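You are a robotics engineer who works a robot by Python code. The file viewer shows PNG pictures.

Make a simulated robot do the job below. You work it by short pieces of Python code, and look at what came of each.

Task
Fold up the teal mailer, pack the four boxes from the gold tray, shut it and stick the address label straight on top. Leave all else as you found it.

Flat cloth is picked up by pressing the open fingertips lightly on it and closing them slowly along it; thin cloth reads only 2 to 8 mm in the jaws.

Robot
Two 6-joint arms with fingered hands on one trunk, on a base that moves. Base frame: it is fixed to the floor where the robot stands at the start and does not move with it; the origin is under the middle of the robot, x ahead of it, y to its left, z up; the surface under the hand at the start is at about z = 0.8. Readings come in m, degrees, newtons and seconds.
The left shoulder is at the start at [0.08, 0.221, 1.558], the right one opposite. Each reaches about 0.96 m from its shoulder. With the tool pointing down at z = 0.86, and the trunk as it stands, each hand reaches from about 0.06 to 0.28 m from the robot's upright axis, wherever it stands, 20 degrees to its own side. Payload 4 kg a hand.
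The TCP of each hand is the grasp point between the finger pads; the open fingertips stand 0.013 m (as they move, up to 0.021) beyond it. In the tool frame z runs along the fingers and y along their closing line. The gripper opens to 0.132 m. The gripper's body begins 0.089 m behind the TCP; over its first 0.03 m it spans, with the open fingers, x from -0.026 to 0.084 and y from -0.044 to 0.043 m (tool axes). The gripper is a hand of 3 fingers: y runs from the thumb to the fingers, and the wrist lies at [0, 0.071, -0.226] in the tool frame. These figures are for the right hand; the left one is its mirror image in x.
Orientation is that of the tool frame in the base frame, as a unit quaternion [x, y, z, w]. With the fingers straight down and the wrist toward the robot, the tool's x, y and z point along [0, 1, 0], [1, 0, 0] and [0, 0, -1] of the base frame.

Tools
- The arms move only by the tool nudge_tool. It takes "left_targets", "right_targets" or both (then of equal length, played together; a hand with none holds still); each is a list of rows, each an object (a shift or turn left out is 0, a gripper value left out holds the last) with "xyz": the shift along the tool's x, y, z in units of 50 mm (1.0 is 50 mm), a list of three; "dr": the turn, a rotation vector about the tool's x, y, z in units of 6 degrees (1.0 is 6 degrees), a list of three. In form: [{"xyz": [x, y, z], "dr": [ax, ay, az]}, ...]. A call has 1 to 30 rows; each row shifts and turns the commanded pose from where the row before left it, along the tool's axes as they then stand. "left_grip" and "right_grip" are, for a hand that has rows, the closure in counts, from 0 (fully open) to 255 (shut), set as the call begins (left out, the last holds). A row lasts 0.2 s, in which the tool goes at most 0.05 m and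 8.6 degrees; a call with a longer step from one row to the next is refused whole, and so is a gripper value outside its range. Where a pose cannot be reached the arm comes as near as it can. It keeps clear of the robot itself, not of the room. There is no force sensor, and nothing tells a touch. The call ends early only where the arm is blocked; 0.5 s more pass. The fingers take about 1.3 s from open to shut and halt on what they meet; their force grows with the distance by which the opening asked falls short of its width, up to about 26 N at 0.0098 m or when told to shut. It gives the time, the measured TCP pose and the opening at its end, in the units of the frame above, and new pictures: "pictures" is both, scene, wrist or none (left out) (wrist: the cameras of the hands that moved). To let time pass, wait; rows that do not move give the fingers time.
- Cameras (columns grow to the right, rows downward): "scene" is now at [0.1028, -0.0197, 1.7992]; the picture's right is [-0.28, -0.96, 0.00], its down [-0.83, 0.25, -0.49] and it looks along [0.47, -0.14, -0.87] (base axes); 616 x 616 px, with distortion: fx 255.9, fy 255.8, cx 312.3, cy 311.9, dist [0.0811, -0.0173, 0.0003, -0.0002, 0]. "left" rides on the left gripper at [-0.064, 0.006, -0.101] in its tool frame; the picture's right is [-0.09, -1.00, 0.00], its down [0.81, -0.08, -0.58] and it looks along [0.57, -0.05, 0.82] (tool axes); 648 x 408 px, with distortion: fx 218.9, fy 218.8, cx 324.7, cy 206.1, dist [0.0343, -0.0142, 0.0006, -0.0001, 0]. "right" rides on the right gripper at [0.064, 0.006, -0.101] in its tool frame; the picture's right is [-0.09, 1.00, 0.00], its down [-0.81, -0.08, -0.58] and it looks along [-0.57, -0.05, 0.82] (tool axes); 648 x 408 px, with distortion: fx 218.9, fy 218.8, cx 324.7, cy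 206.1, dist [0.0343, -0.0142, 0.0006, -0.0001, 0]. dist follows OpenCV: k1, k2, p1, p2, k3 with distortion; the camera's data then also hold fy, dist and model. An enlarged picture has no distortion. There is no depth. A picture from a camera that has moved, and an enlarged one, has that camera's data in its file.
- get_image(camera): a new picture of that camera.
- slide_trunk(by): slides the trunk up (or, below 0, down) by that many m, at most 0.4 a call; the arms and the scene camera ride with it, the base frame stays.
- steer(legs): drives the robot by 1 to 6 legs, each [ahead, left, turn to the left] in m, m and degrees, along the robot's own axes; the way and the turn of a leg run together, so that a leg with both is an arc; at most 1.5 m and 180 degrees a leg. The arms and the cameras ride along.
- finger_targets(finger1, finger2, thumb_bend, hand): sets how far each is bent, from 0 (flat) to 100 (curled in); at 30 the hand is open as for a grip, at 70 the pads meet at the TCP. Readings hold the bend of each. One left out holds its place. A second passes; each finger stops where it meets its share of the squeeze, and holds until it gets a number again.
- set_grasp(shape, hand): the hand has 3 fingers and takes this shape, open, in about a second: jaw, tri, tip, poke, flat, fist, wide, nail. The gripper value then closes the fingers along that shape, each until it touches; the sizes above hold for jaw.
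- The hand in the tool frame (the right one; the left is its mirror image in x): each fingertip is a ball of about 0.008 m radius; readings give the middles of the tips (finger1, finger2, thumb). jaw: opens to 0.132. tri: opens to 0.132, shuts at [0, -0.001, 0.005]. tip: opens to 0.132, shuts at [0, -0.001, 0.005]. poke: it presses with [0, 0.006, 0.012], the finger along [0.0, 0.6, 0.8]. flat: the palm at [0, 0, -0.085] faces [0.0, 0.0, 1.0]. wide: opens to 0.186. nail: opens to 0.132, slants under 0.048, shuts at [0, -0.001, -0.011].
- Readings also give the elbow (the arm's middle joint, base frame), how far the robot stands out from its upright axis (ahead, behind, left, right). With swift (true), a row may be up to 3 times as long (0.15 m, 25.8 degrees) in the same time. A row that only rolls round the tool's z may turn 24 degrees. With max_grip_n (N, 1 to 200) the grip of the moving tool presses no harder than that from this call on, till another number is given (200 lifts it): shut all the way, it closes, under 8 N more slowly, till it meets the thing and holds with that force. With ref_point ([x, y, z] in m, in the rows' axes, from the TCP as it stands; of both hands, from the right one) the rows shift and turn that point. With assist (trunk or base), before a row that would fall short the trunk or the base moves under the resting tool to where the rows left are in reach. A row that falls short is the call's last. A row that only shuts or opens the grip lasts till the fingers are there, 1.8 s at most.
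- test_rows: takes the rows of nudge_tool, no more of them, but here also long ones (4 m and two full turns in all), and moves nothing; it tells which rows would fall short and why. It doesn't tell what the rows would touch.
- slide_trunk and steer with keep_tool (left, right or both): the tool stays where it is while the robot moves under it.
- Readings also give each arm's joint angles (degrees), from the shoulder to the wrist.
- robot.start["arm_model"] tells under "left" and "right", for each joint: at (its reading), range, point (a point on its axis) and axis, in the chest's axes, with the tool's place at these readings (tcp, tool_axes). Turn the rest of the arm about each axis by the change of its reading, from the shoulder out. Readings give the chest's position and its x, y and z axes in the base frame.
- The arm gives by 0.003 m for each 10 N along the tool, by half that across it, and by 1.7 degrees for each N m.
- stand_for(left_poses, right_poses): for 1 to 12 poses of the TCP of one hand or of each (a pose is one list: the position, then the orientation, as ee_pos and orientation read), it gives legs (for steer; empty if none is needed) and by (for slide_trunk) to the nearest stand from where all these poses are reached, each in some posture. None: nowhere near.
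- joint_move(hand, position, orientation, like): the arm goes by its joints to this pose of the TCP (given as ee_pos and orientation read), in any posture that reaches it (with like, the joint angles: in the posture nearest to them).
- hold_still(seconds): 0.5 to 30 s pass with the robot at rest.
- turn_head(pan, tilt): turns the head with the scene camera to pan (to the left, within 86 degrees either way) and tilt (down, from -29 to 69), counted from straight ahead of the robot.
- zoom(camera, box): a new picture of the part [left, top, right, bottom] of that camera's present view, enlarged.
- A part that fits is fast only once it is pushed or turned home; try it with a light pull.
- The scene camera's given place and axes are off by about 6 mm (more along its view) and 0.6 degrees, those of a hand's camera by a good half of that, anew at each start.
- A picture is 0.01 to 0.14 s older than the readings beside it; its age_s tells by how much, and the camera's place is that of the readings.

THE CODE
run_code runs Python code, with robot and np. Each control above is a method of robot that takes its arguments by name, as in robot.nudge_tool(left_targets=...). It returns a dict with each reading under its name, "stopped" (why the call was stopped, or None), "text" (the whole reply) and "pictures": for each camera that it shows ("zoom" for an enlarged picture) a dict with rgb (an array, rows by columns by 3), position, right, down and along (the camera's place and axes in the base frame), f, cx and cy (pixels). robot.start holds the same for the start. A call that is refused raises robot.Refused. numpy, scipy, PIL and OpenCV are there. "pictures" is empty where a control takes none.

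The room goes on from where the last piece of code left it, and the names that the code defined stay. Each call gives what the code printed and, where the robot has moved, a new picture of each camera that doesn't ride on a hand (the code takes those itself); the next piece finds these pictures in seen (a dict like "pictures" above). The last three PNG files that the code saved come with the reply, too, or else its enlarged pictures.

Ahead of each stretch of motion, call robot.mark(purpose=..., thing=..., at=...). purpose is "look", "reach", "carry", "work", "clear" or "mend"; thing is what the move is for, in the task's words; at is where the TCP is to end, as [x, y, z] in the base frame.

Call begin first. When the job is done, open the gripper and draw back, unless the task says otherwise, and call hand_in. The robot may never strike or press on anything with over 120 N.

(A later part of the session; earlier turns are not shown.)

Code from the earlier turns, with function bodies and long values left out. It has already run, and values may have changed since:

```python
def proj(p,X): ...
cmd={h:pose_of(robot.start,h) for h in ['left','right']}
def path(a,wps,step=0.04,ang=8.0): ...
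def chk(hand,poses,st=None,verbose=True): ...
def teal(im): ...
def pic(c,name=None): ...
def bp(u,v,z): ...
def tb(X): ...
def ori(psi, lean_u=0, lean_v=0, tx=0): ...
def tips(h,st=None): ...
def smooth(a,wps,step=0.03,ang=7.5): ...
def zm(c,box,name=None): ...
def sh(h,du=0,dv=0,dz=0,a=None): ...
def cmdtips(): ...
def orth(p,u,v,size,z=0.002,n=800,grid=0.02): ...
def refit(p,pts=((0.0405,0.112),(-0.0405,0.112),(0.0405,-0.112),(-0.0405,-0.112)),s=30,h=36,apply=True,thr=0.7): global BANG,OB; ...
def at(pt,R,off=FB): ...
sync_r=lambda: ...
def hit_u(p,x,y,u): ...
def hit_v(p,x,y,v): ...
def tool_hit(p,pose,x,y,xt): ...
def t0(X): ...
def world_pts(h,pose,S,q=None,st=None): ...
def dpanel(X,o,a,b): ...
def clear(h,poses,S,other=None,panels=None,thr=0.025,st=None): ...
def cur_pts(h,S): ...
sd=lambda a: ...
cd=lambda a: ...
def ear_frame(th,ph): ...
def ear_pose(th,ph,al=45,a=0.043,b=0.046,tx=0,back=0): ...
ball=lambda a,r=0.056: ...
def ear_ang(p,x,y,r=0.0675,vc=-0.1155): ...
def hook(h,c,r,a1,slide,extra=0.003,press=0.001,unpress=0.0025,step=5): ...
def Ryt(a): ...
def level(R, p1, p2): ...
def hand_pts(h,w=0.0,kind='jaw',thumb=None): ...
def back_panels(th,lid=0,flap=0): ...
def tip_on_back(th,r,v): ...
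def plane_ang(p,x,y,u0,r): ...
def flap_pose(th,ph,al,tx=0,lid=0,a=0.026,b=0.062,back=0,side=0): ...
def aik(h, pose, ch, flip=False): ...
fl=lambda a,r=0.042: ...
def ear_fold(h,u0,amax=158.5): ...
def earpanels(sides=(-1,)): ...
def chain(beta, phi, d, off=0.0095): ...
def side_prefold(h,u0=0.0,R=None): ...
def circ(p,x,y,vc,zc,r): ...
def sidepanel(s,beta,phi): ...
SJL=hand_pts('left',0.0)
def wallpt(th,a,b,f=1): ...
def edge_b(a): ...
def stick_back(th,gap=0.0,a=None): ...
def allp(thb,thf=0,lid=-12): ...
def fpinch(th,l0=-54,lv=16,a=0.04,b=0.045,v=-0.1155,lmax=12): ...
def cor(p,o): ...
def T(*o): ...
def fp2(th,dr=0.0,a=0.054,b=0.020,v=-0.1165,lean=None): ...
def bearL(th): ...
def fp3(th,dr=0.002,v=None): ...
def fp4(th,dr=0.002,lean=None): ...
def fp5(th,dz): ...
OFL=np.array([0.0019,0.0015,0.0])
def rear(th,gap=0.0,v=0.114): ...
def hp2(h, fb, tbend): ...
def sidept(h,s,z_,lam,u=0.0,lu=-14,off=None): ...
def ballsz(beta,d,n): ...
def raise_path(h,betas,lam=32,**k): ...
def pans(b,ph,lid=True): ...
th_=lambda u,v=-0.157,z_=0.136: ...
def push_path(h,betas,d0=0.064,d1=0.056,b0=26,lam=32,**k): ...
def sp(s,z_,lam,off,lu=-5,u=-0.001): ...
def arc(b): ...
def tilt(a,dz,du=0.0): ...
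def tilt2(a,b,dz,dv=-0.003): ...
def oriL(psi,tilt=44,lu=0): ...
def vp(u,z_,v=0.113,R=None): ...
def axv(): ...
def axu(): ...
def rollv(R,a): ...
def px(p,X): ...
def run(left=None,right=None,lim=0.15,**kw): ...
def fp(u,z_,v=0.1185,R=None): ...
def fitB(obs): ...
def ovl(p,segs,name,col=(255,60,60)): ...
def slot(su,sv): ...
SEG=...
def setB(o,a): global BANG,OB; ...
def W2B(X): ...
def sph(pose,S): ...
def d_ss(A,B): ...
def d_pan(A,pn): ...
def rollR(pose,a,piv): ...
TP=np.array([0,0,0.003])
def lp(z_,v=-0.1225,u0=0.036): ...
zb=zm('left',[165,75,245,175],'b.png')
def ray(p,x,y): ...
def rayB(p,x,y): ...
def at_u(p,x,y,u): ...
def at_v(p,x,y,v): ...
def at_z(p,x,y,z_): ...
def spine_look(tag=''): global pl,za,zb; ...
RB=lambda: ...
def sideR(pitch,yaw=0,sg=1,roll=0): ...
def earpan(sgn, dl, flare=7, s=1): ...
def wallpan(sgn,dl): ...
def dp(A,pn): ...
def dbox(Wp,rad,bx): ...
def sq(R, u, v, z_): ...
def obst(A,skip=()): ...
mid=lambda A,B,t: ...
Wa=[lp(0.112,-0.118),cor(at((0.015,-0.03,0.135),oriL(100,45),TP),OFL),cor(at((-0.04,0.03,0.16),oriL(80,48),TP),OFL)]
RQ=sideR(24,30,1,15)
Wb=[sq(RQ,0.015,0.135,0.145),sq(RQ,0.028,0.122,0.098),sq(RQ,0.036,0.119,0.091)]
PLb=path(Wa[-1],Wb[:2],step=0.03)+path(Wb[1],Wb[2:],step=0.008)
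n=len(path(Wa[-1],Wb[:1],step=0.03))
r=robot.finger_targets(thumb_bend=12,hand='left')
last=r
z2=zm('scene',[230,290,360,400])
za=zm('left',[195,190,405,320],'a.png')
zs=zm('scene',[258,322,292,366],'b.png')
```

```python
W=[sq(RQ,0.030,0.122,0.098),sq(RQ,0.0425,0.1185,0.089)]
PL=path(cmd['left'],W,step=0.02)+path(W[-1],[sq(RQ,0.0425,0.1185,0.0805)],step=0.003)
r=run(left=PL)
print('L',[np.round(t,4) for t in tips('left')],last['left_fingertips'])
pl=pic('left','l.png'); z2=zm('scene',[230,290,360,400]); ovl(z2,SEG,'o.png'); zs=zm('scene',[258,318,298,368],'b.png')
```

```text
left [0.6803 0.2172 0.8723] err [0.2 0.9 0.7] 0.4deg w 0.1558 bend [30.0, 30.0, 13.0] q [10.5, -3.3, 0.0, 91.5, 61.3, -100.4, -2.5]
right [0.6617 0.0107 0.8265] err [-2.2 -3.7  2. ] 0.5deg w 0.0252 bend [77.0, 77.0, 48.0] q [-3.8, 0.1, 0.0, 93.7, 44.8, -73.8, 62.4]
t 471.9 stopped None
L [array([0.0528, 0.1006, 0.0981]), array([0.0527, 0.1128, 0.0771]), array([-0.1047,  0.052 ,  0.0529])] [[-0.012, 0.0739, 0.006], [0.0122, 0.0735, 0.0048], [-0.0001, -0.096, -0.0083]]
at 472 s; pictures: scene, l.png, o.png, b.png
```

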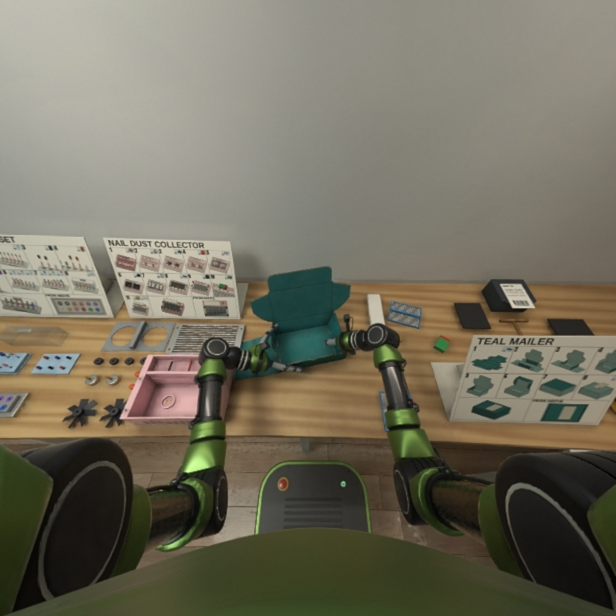

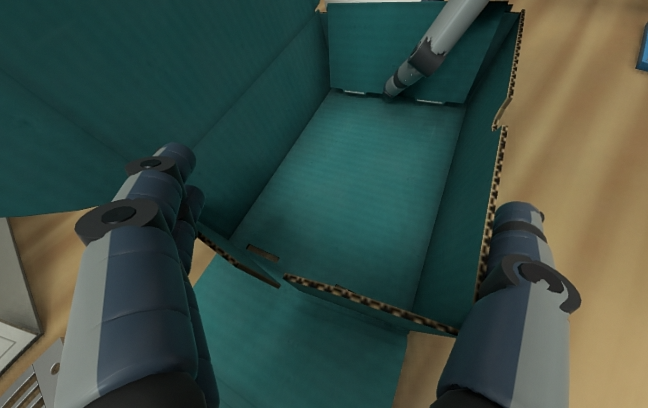

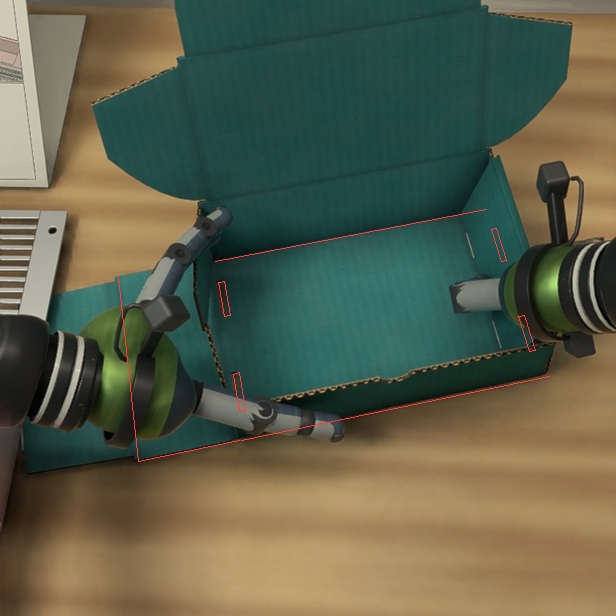

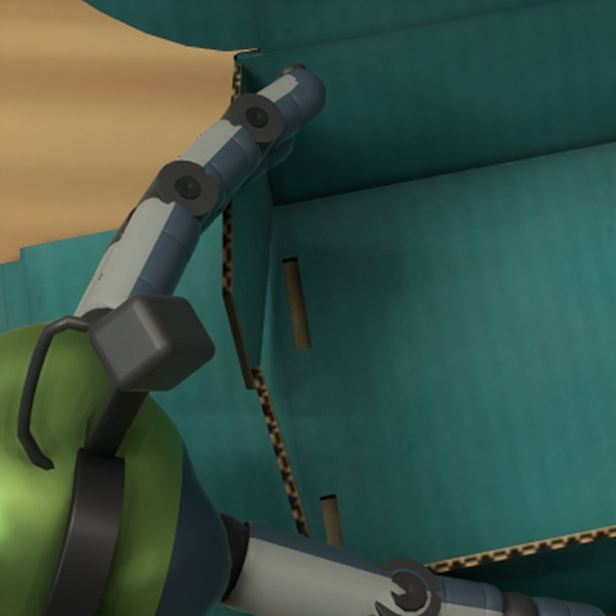

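```python
robot.mark(purpose='work',thing='teal mailer front and back walls (square them)',at=list(map(float,sq(RQ,0.032,0.118,0.073)[0])))
r=run(left=path(cmd['left'],[sq(RQ,0.0415,0.1185,0.078),sq(RQ,0.034,0.1185,0.0735)],step=0.002))
print('L',[np.round(t,4) for t in tips('left')],last['left_fingertips'])
pl=pic('left','l.png'); z2=zm('scene',[230,290,360,400]); ovl(z2,SEG,'o.png'); zs=zm('scene',[258,318,298,368],'b.png')
```

```text
left [0.6744 0.2184 0.8628] err [ 2.7  0.8 -1.8] 0.4deg w 0.155 bend [30.0, 31.0, 13.0] q [10.5, -4.3, 0.0, 91.1, 61.1, -99.7, -3.9]
right [0.6619 0.0106 0.8264] err [-2.  -3.8  1.9] 0.5deg w 0.0252 bend [77.0, 77.0, 48.0] q [-3.8, 0.1, 0.0, 93.8, 44.8, -73.8, 62.4]
t 473.7 stopped None
L [array([0.0467, 0.1009, 0.0887]), array([0.0458, 0.111 , 0.068 ]), array([-0.1094,  0.053 ,  0.0432])] [[-0.012, 0.0739, 0.006], [0.011, 0.072, 0.0061], [0.0003, -0.0946, -0.0084]]
at 474 s; pictures: scene, l.png, o.png, b.png
```

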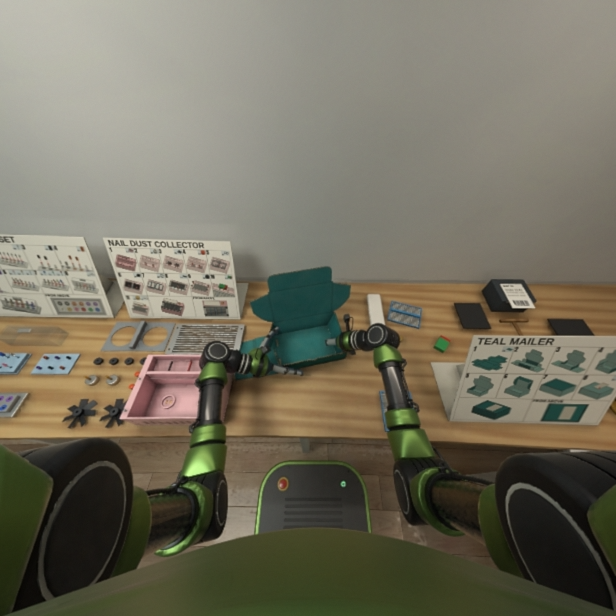

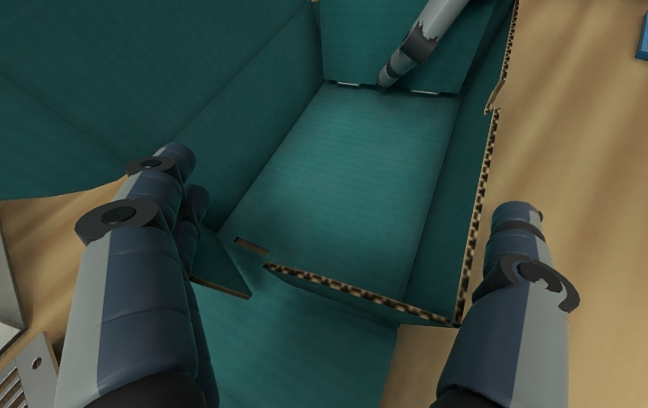

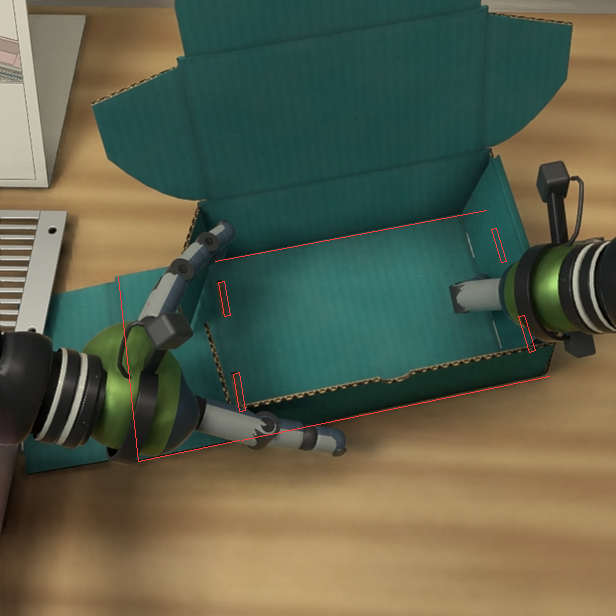

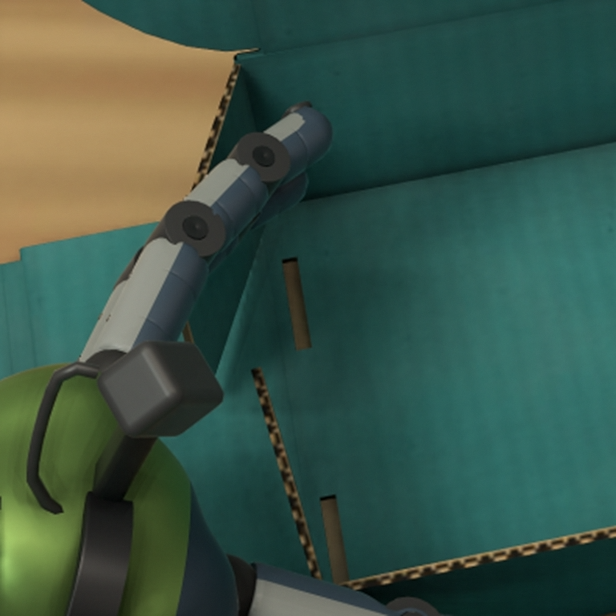

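```python
RS2=oriL(92,44)
def vq(u,z_,v=0.119,roll=0): return cor(at((u,v,z_),rollv(RS2,roll),TP),OFL)
W1=[sq(RQ,0.032,0.122,0.095),sq(RQ,0.02,0.13,0.135)]
PL1=path(cmd['left'],W1,step=0.025)
W2=[vq(-0.005,0.125,0.115),vq(0.0,0.093,0.119)]
PL2=path(W1[-1],W2,step=0.03)
for i,P in enumerate(PL2):
    t=min(1,(i+1)/6.5); S=np.array(hp2('left',30+40*t,30+40*t)); o=obst(sph(P,S)); print(i,np.round(tb(P[0]),3),sorted(o.items(),key=lambda x:x[1])[:2])
chk('left',PL1+PL2)
```

```text
0 [-0.035  0.095  0.126] [('fw', 0.033), ('bear', 0.039)]
1 [-0.032  0.097  0.126] [('bear', 0.036), ('fw', 0.041)]
2 [-0.029  0.1    0.126] [('bear', 0.035), ('fear', 0.038)]
3 [-0.026  0.102  0.126] [('fear', 0.034), ('bear', 0.036)]
4 [-0.024  0.104  0.127] [('fear', 0.031), ('bear', 0.041)]
5 [-0.021  0.106  0.127] [('fear', 0.031), ('bear', 0.046)]
6 [-0.018  0.108  0.127] [('fear', 0.032), ('bear', 0.049)]
7 [-0.015  0.11   0.127] [('fear', 0.033), ('bear', 0.049)]
8 [-0.012  0.112  0.127] [('fear', 0.034), ('bear', 0.048)]
9 [-0.009  0.115  0.127] [('fear', 0.035), ('bear', 0.046)]
10 [-0.006  0.117  0.127] [('fear', 0.037), ('bear', 0.044)]
11 [-0.003  0.119  0.127] [('fear', 0.039), ('flapL', 0.039)]
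12 [-0.001  0.121  0.111] [('fear', 0.025), ('bear', 0.026)]
13 [0.002 0.123 0.095] [('bear', 0.011), ('fear', 0.012)]
left n 17 worst 0.0000 min [  11.   -7.   87.   62. -106.   -0.] max [ 17.   4. 104.  84. -92.  97.] end [ 17.   4.  87.  84. -92.  92.]
at 474 s; pictures: none, as the robot has not moved
```

```python
robot.mark(purpose='mend',thing='teal mailer left ears (to press both walls upright)',at=list(map(float,W2[-1][0])))
r=run(left=PL1)
r=run(left=PL2,left_grip=255,max_grip_n=200)
print('L',[np.round(t,4) for t in tips('left')],last['left_fingertips'])
pl=pic('left','l.png'); z2=zm('scene',[230,290,360,400]); ovl(z2,SEG,'o.png'); za=zm('left',[180,0,420,300],'z.png')
```

```text
left [0.6616 0.2306 0.9237] err [ 2.  -0.5 -2.4] 0.4deg w 0.155 bend [30.0, 32.0, 13.0] q [12.3, -7.2, 0.0, 104.3, 63.1, -106.1, 4.7]
right [0.6618 0.0106 0.8264] err [-2.1 -3.8  1.9] 0.5deg w 0.0252 bend [77.0, 77.0, 48.0] q [-3.8, 0.1, 0.0, 93.7, 44.8, -73.8, 62.4]
t 474.8 stopped None
left [0.7052 0.2567 0.8939] err [ 2.1  2.1 -1.3] 0.1deg w 0.038 bend [60.0, 58.0, 59.0] q [16.8, 4.1, 0.0, 87.9, 84.0, -92.6, 91.6]
right [0.6617 0.0108 0.8263] err [-2.2 -3.6  1.8] 0.5deg w 0.0252 bend [77.0, 77.0, 48.0] q [-3.8, 0.1, 0.0, 93.7, 44.8, -73.8, 62.4]
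t 478.1 stopped None
L [array([0.0143, 0.1407, 0.0732]), array([-0.0092,  0.1407,  0.0713]), array([0.004 , 0.1023, 0.1095])] [[-0.0115, 0.0252, 0.0044], [0.012, 0.0271, 0.0053], [0.0, -0.0274, 0.0047]]
at 479 s; pictures: scene, l.png, o.png, z.png
```

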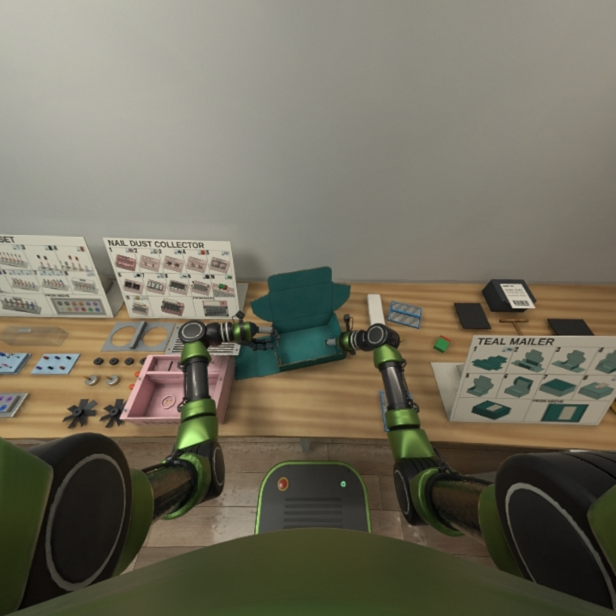

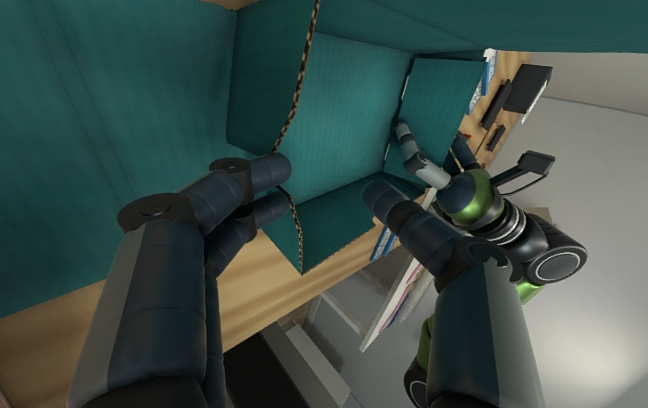

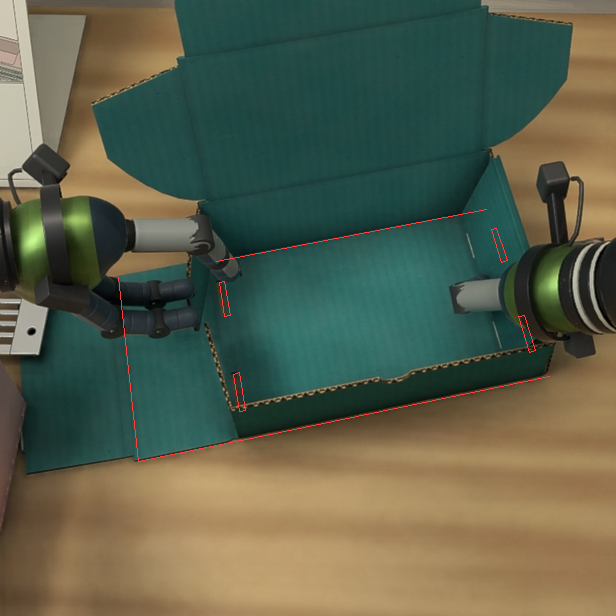

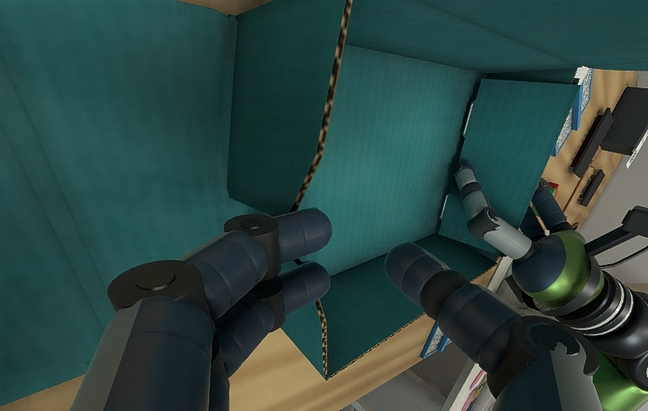

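```python
P=vq(0.0,0.112,0.119)
r=run(left=path(cmd['left'],[P],step=0.01)+[P]*2,left_grip=255,max_grip_n=200)
print('L',[np.round(t,4) for t in tips('left')],last['left_fingertips'])
pl=pic('left','l.png'); zs=zm('scene',[250,318,300,378],'b.png'); za=zm('left',[180,0,420,300],'z.png')
```

```text
left [0.7055 0.256  0.9112] err [ 2.4  1.4 -3. ] 0.3deg w 0.0001 bend [73.0, 73.0, 74.0] q [16.7, 3.9, 0.0, 91.1, 84.1, -92.9, 94.5]
right [0.6617 0.0108 0.8263] err [-2.2 -3.6  1.8] 0.5deg w 0.0252 bend [77.0, 77.0, 48.0] q [-3.8, 0.1, 0.0, 93.8, 44.8, -73.8, 62.4]
t 480.2 stopped None
L [array([0.0161, 0.1236, 0.1088]), array([-0.008 ,  0.1234,  0.1069]), array([0.0042, 0.125 , 0.111 ])] [[-0.0124, 0.0007, 0.0027], [0.0117, 0.0024, 0.0037], [-0.0005, 0.0004, -0.0001]]
at 480 s; pictures: scene, l.png, b.png, z.png
```

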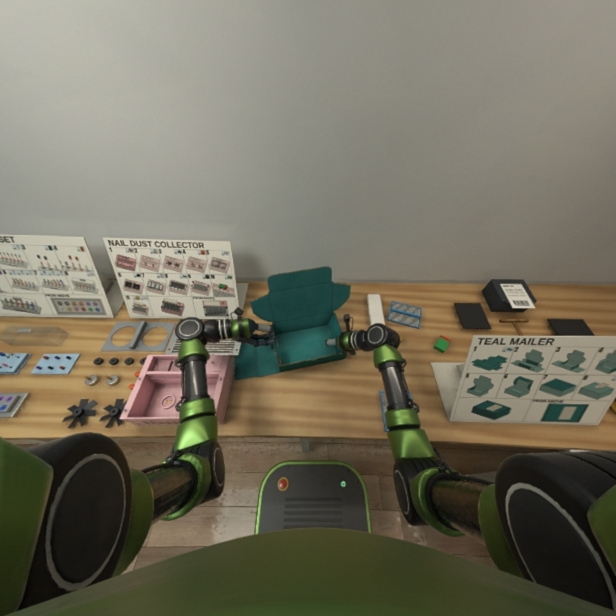

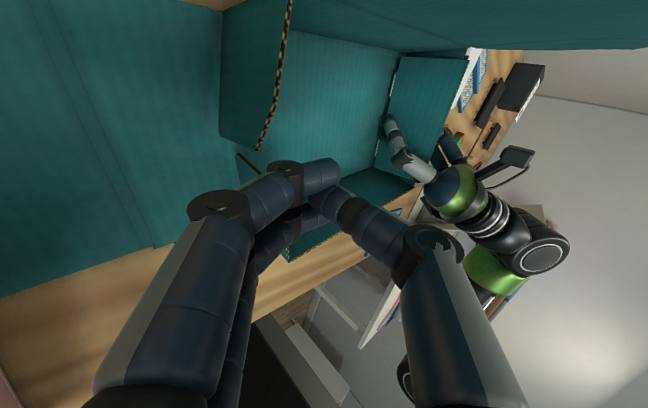

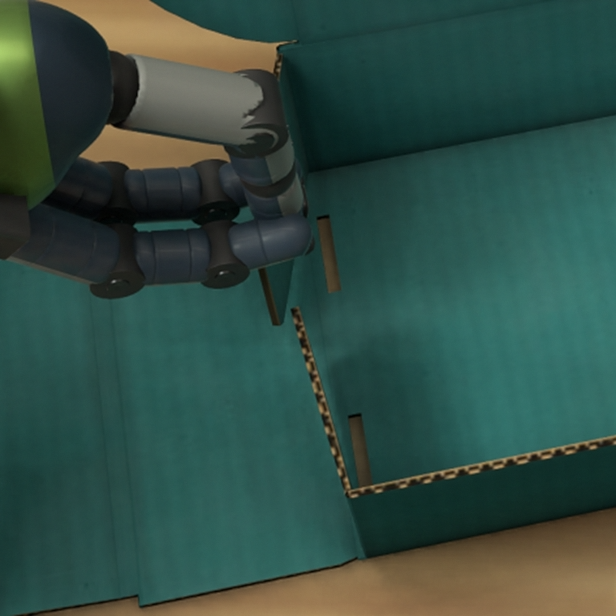

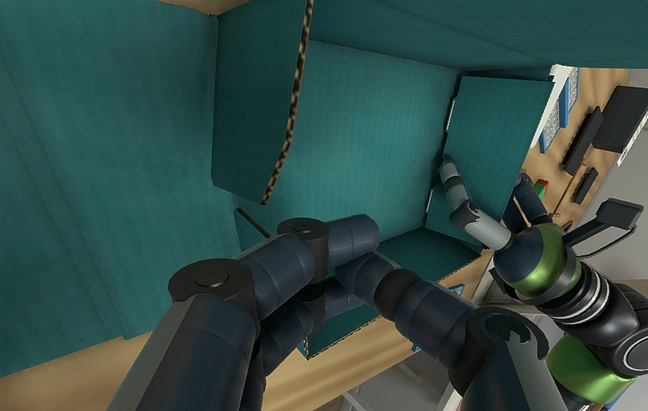

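```python
z2A=zm('scene',[250,285,360,385])
robot.mark(purpose='work',thing='teal mailer front and back walls (press upright by their left ears)',at=list(map(float,vq(-0.004,0.066,0.116)[0])))
r=run(left=path(cmd['left'],[vq(-0.004,0.083,0.116)],step=0.015)+path(vq(-0.004,0.083,0.116),[vq(-0.004,0.067,0.116)],step=0.003))
def walls():
    global z2,pl,za
    print('L',[np.round(t,4) for t in tips('left')],last['left_fingertips']); print('R',[np.round(t,4) for t in tips('right')],last['right_fingertips'])
    z2=zm('scene',[250,285,360,385])
    segs=[[(-0.0765-0.0735*np.sin(a),-0.05,0.00125+0.0735*np.cos(a)),(-0.0765-0.0735*np.sin(a),-0.03,0.00125+0.0735*np.cos(a))] for a in np.radians([0,8])]
    segs+=[[(0.0765+0.0735*np.sin(a),-0.05,0.00125+0.0735*np.cos(a)),(0.0765+0.0735*np.sin(a),-0.03,0.00125+0.0735*np.cos(a))] for a in np.radians([0,8])]
    ovl(z2,SEG[:2]+segs,'o.png'); pl=pic('left','l.png')
walls()
```

```text
left [0.7015 0.2557 0.8725] err [2.8 3.5 3.3] 0.5deg w 0.0001 bend [75.0, 75.0, 74.0] q [16.5, 3.9, 0.0, 84.5, 83.8, -91.9, 87.7]
right [0.6615 0.0108 0.8263] err [-2.4 -3.6  1.8] 0.5deg w 0.0252 bend [77.0, 77.0, 48.0] q [-3.8, 0.2, 0.0, 93.5, 44.8, -73.7, 62.4]
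t 482.4 stopped None
L [array([0.0121, 0.12  , 0.0739]), array([-0.0126,  0.1198,  0.0742]), array([0.0003, 0.1241, 0.0723])] [[-0.0122, -0.0039, 0.0019], [0.0125, -0.0038, 0.0011], [-0.0005, 0.0004, -0.0001]]
R [array([ 0.002 , -0.1243,  0.0411]), array([-0.0181, -0.1247,  0.0274]), array([-0.0023, -0.0842,  0.0241])] [[0.0123, 0.0005, -0.0096], [-0.012, 0.0002, -0.0094], [0.0004, -0.0403, 0.001]]
at 483 s; pictures: scene, o.png, l.png
```

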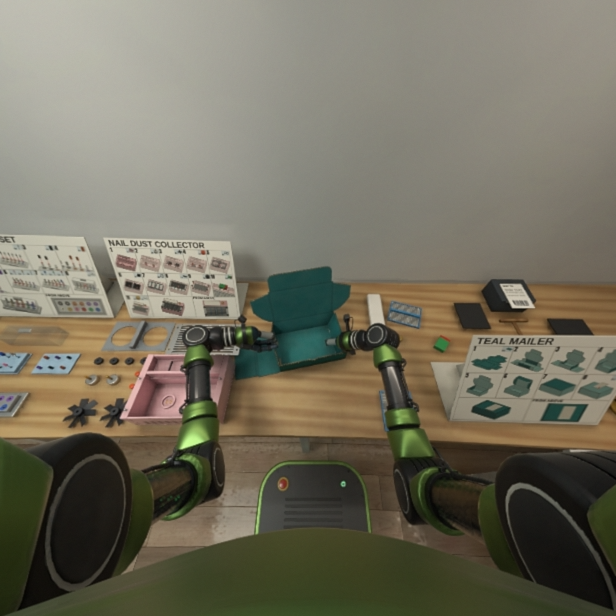

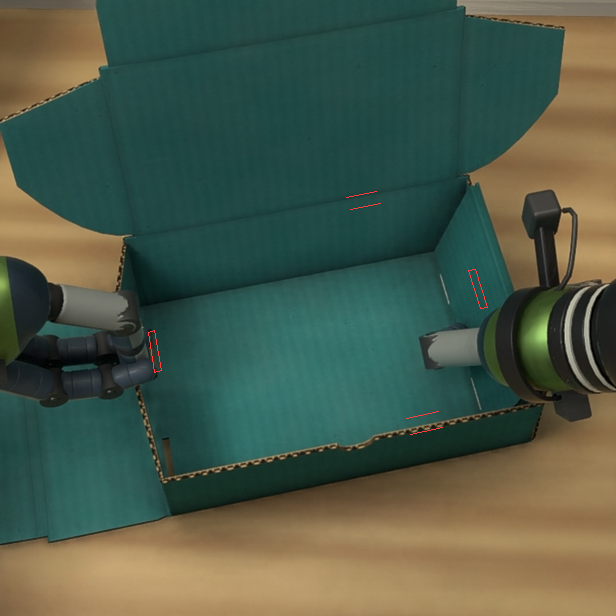

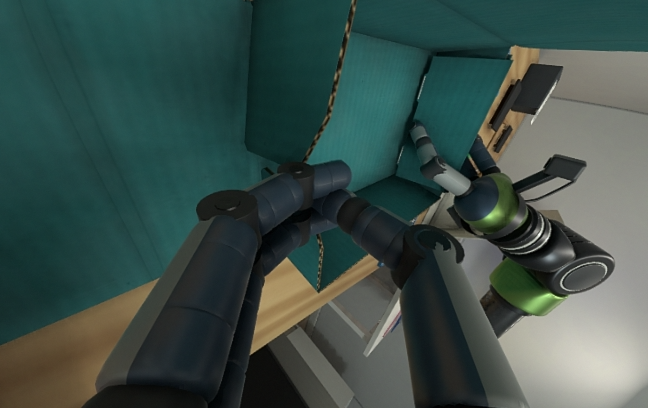

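```python
r=run(left=path(cmd['left'],[vq(-0.003,0.068,0.116,roll=-6),vq(0.003,0.066,0.116,roll=-14)],step=0.0015,ang=2))
walls()
```

```text
left [0.7062 0.2535 0.8702] err [1.1 2.3 2.1] 0.5deg w 0.0001 bend [76.0, 75.0, 73.0] q [16.7, 0.7, 0.0, 86.9, 84.5, -90.6, 73.0]
right [0.6621 0.0112 0.8235] err [-1.8 -3.2 -1. ] 0.5deg w 0.0252 bend [77.0, 77.0, 48.0] q [-3.9, 0.2, 0.0, 93.5, 44.7, -73.7, 62.4]
t 486.9 stopped None
L [array([0.016 , 0.1183, 0.0769]), array([-0.0072,  0.1191,  0.0685]), array([0.0053, 0.1226, 0.0701])] [[-0.0124, -0.0057, 0.0004], [0.0121, -0.0029, 0.001], [-0.0005, 0.0004, -0.0001]]
R [array([ 0.0026, -0.1237,  0.0383]), array([-0.0175, -0.1242,  0.0247]), array([-0.0016, -0.0855,  0.0209])] [[0.0123, 0.0005, -0.0096], [-0.012, 0.0002, -0.0094], [0.0003, -0.0385, 0.0014]]
at 487 s; pictures: scene, o.png, l.png
```

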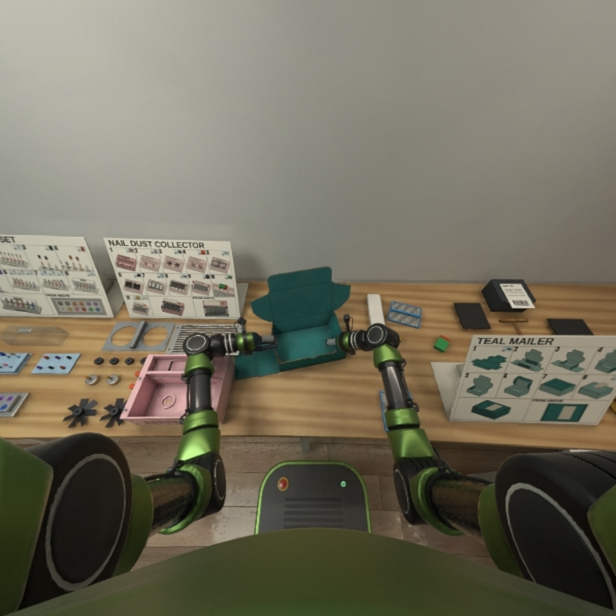

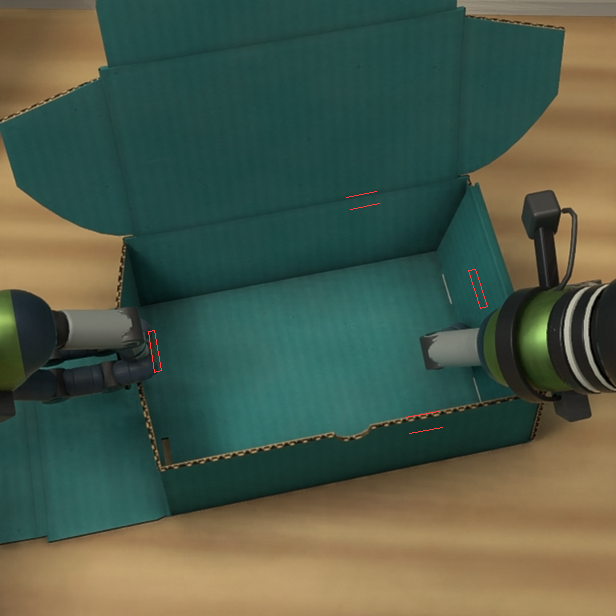

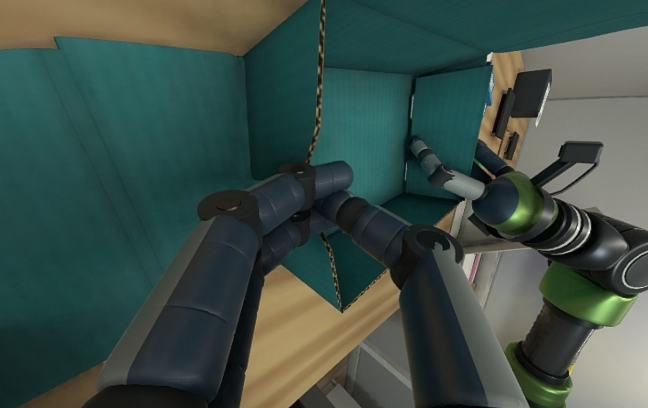

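```python
r=run(left=path(cmd['left'],[vq(-0.002,0.0635,0.116,roll=-2)],step=0.0015,ang=2))
walls()
```

```text
left [0.7047 0.2538 0.8709] err [4.1 1.9 5.2] 0.5deg w 0.0001 bend [76.0, 76.0, 73.0] q [16.4, 3.9, 0.0, 84.1, 83.8, -91.6, 85.3]
right [0.6621 0.0112 0.8231] err [-1.8 -3.2 -1.4] 0.5deg w 0.0252 bend [77.0, 78.0, 48.0] q [-3.9, 0.2, 0.0, 93.5, 44.7, -73.7, 62.4]
t 490.9 stopped None
L [array([0.0156, 0.1183, 0.0751]), array([-0.0086,  0.1177,  0.073 ]), array([0.0037, 0.1227, 0.0707])] [[-0.0124, -0.0057, 0.0004], [0.0119, -0.0049, 0.0011], [-0.0005, 0.0004, -0.0001]]
R [array([ 0.0023, -0.1236,  0.038 ]), array([-0.0175, -0.1242,  0.0243]), array([-0.0023, -0.086 ,  0.0204])] [[0.0121, 0.0004, -0.0098], [-0.012, 0.0002, -0.0094], [-0.0003, -0.038, 0.0011]]
at 491 s; pictures: scene, o.png, l.png
```

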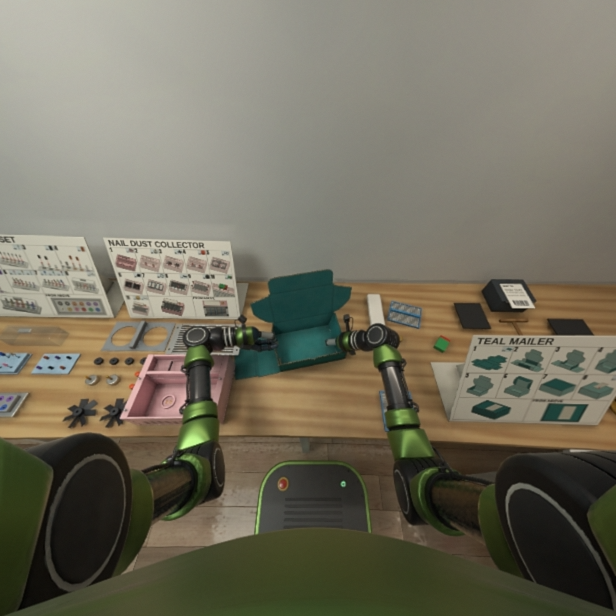

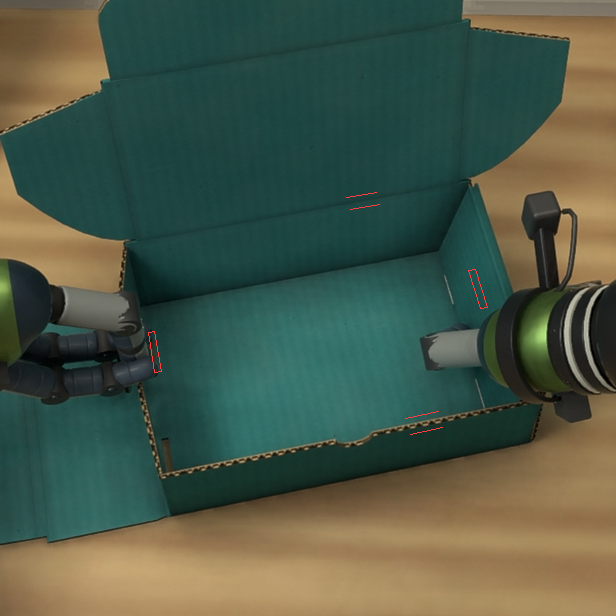

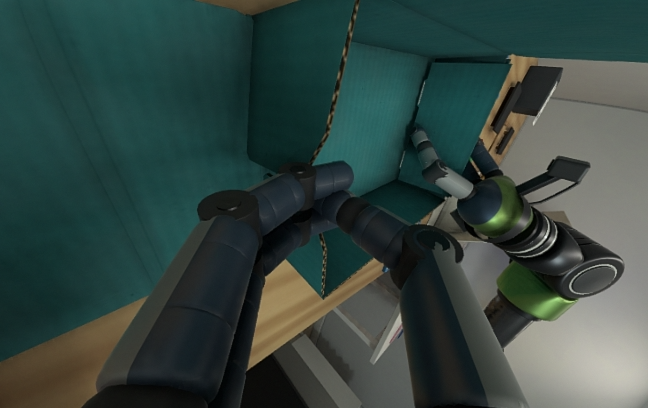

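```python
robot.mark(purpose='work',thing='teal mailer right inner wall (press out against the ears)',at=list(map(float,cmd['right'][0])))
r=run(right=[cmd['right']]*5,right_grip=255,max_grip_n=200)
def tabs():
    global za,zb
    p=pic('left'); q=np.ravel(proj(p,bp(0.04,-0.11,0.035))); x,y=int(q[0]),int(q[1])
    za=zm('left',[x-60,y-45,x+75,y+45],'z.png')
walls(); tabs()
```

```text
left [0.7044 0.2535 0.8707] err [3.8 1.6 5. ] 0.5deg w 0.0001 bend [76.0, 76.0, 74.0] q [16.5, 3.9, 0.0, 84.1, 83.7, -91.6, 85.4]
right [0.6608 0.0096 0.8232] err [-3.1 -4.8 -1.3] 0.4deg w 0.0238 bend [79.0, 80.0, 53.0] q [-3.6, 0.2, 0.0, 93.5, 44.8, -73.8, 62.3]
t 492.8 stopped None
L [array([0.0154, 0.118 , 0.0749]), array([-0.0098,  0.1188,  0.0728]), array([0.0035, 0.1224, 0.0705])] [[-0.0124, -0.0057, 0.0004], [0.0128, -0.0038, 0.0], [-0.0005, 0.0004, -0.0001]]
R [array([ 0.0001, -0.1222,  0.0395]), array([-0.0202, -0.1221,  0.0254]), array([-0.005 , -0.1009,  0.0244])] [[0.012, -0.0028, -0.0117], [-0.0127, -0.0036, -0.0113], [0.0, -0.0247, -0.0027]]
at 493 s; pictures: scene, o.png, l.png, z.png
```

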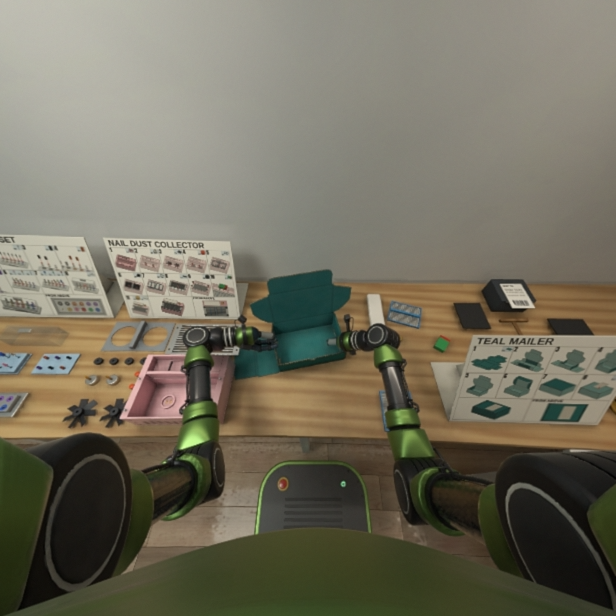

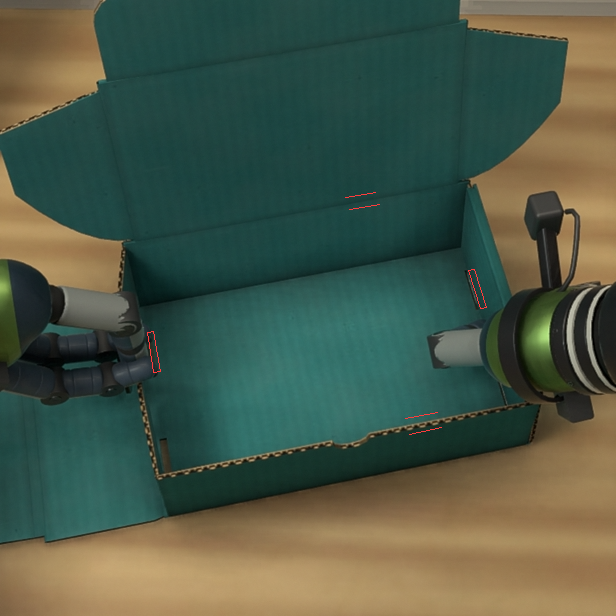

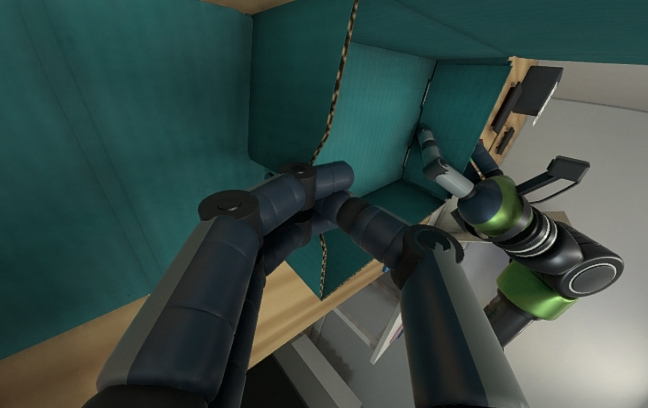

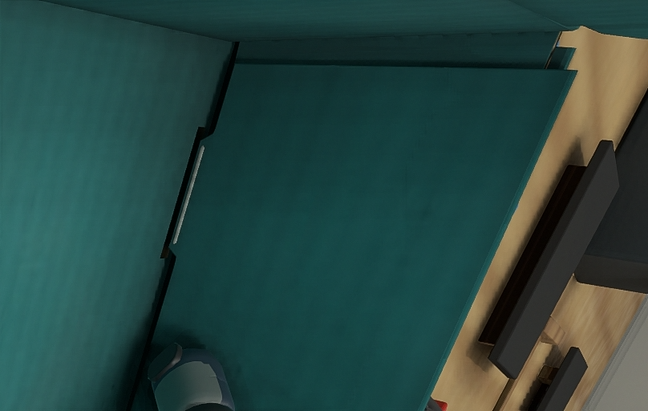

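```python
P0=cmd['right']; P=(P0[0]+np.array([0,0,-0.012]),P0[1])
robot.mark(purpose='work',thing='teal mailer right inner wall (tabs down into the slots)',at=list(map(float,P[0])))
r=run(right=path(P0,[P],step=0.002))
walls(); tabs()
```

```text
left [0.7043 0.2534 0.8709] err [3.7 1.5 5.2] 0.5deg w 0.0001 bend [76.0, 76.0, 73.0] q [16.4, 4.0, 0.0, 83.8, 83.7, -91.6, 85.3]
right [0.6615 0.009  0.8201] err [-2.4 -5.4  7.6] 0.9deg w 0.0232 bend [80.0, 80.0, 52.0] q [-3.4, 0.3, 0.0, 92.1, 45.7, -72.8, 61.0]
t 495.2 stopped None
L [array([0.0153, 0.1179, 0.0751]), array([-0.0091,  0.1178,  0.0723]), array([0.0034, 0.1223, 0.0707])] [[-0.0124, -0.0057, 0.0004], [0.0121, -0.004, 0.0012], [-0.0005, 0.0004, -0.0001]]
R [array([-0.0003, -0.1224,  0.037 ]), array([-0.0212, -0.1232,  0.0251]), array([-0.0046, -0.1012,  0.0214])] [[0.0115, -0.0032, -0.0127], [-0.0125, -0.0029, -0.0147], [-0.0003, -0.0249, -0.0028]]
at 496 s; pictures: scene, o.png, l.png, z.png
```

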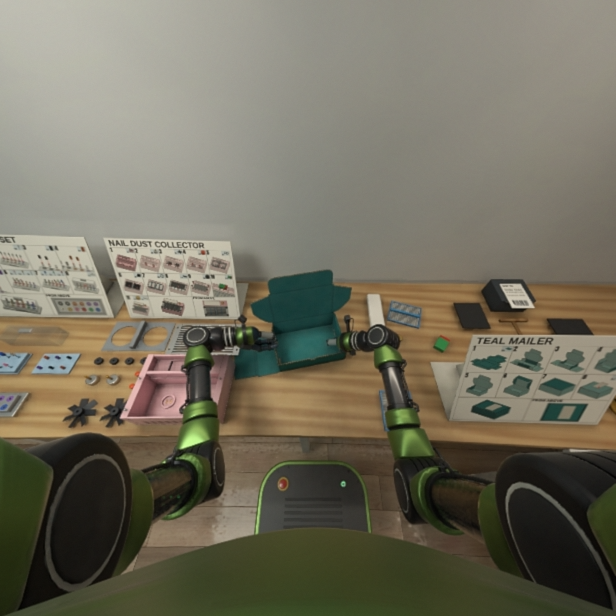

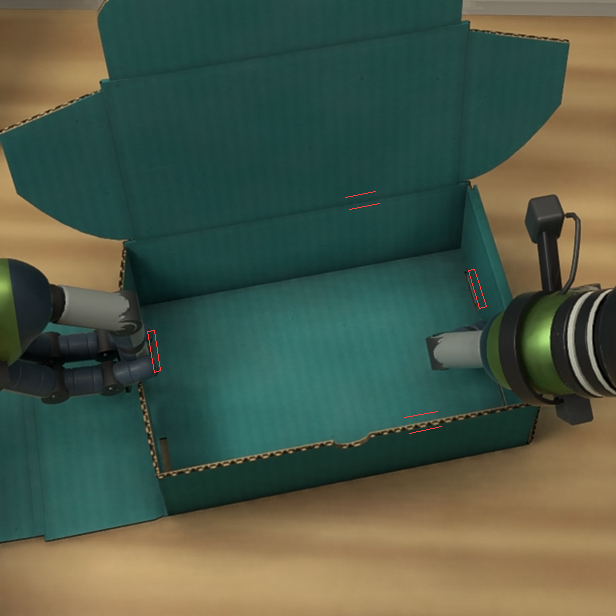

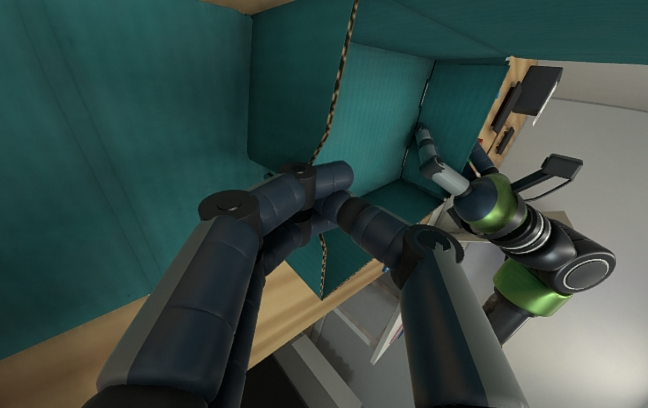

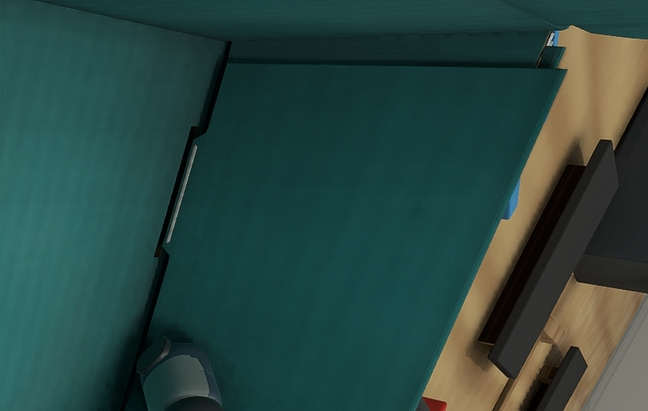

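```python
W=[vq(-0.002,0.068,0.116,roll=-22),vq(0.003,0.0655,0.116,roll=-25)]
print([obst(sph(P,SJL))['pink'] for P in W])
PRr=(cmd['right'][0]+np.array([0,0,0.004]),cmd['right'][1])
PL=path(cmd['left'],W,step=0.002,ang=3)
robot.mark(purpose='work',thing='teal mailer front and back walls (press upright by their left ears)',at=list(map(float,W[-1][0])))
r=run(left=PL,right=[PRr]*len(PL))
walls()
```

```text
[0.019, 0.014]
left [0.7076 0.2526 0.8694] err [2.8 1.3 2. ] 0.2deg w 0.0001 bend [75.0, 77.0, 73.0] q [16.8, -1.9, 0.0, 88.0, 85.4, -89.8, 60.9]
right [0.6616 0.0093 0.8203] err [-2.3 -5.1  3.8] 0.6deg w 0.0232 bend [80.0, 80.0, 52.0] q [-3.5, 0.4, 0.0, 92.3, 45.4, -73.0, 61.5]
t 498.3 stopped None
L [array([0.0166, 0.1183, 0.0748]), array([-0.0066,  0.1178,  0.0692]), array([0.0063, 0.1236, 0.0694])] [[-0.0115, -0.003, 0.0022], [0.0119, -0.0061, -0.0015], [-0.0001, 0.0015, -0.0014]]
R [array([-0.0001, -0.122 ,  0.0371]), array([-0.0211, -0.1229,  0.0254]), array([-0.0044, -0.1009,  0.0215])] [[0.0115, -0.0032, -0.0127], [-0.0125, -0.0029, -0.0147], [-0.0003, -0.0249, -0.0028]]
at 499 s; pictures: scene, o.png, l.png
```

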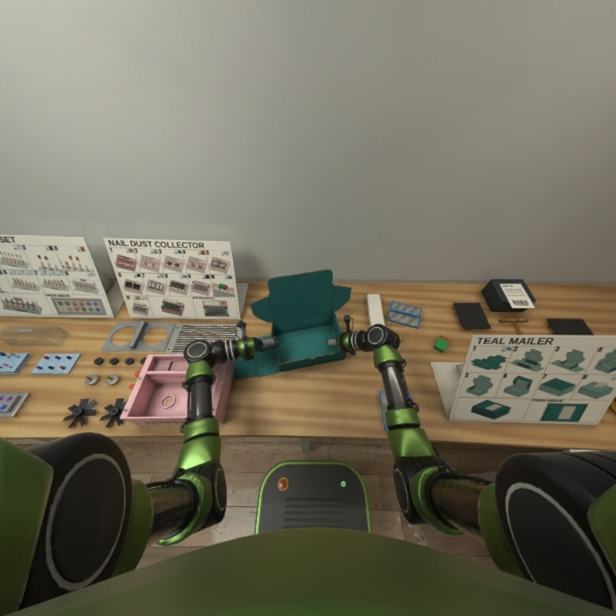

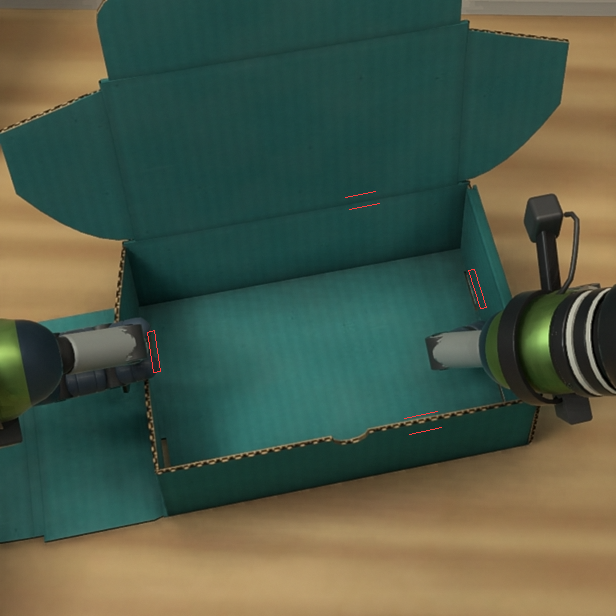

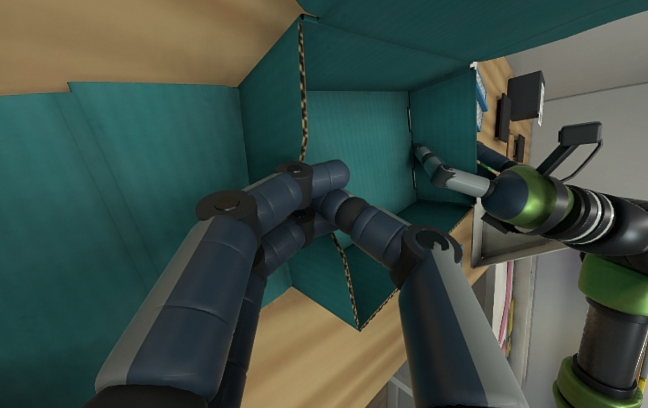

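```python
W=[vq(0.0045,0.0638,0.116,roll=-25),vq(0.0035,0.079,0.116,roll=-20),vq(0.0,0.081,0.117,roll=12)]
PL=path(cmd['left'],W[:1],step=0.001)+path(W[0],W[1:],step=0.006,ang=6)
r=run(left=PL)
walls()
```

```text
left [0.7062 0.253  0.882 ] err [ 2.9  0.5 -1.1] 0.6deg w 0.0001 bend [73.0, 75.0, 70.0] q [16.1, 8.3, 0.0, 80.4, 83.4, -93.2, 100.2]
right [0.6635 0.0112 0.8198] err [-0.4 -3.2  3.3] 0.7deg w 0.0232 bend [80.0, 80.0, 52.0] q [-3.7, 0.3, 0.0, 92.5, 45.3, -73.0, 61.6]
t 503.6 stopped None
L [array([0.016 , 0.1188, 0.0768]), array([-0.007 ,  0.1183,  0.0851]), array([0.005 , 0.121 , 0.0809])] [[-0.0119, -0.0004, 0.0043], [0.0123, -0.0027, 0.0017], [-0.0004, 0.0002, 0.0013]]
R [array([ 0.0015, -0.1199,  0.0366]), array([-0.0186, -0.12  ,  0.0243]), array([-0.0029, -0.0988,  0.0211])] [[0.0115, -0.0032, -0.0127], [-0.012, -0.0037, -0.0137], [-0.0003, -0.0249, -0.0028]]
at 504 s; pictures: scene, o.png, l.png
```

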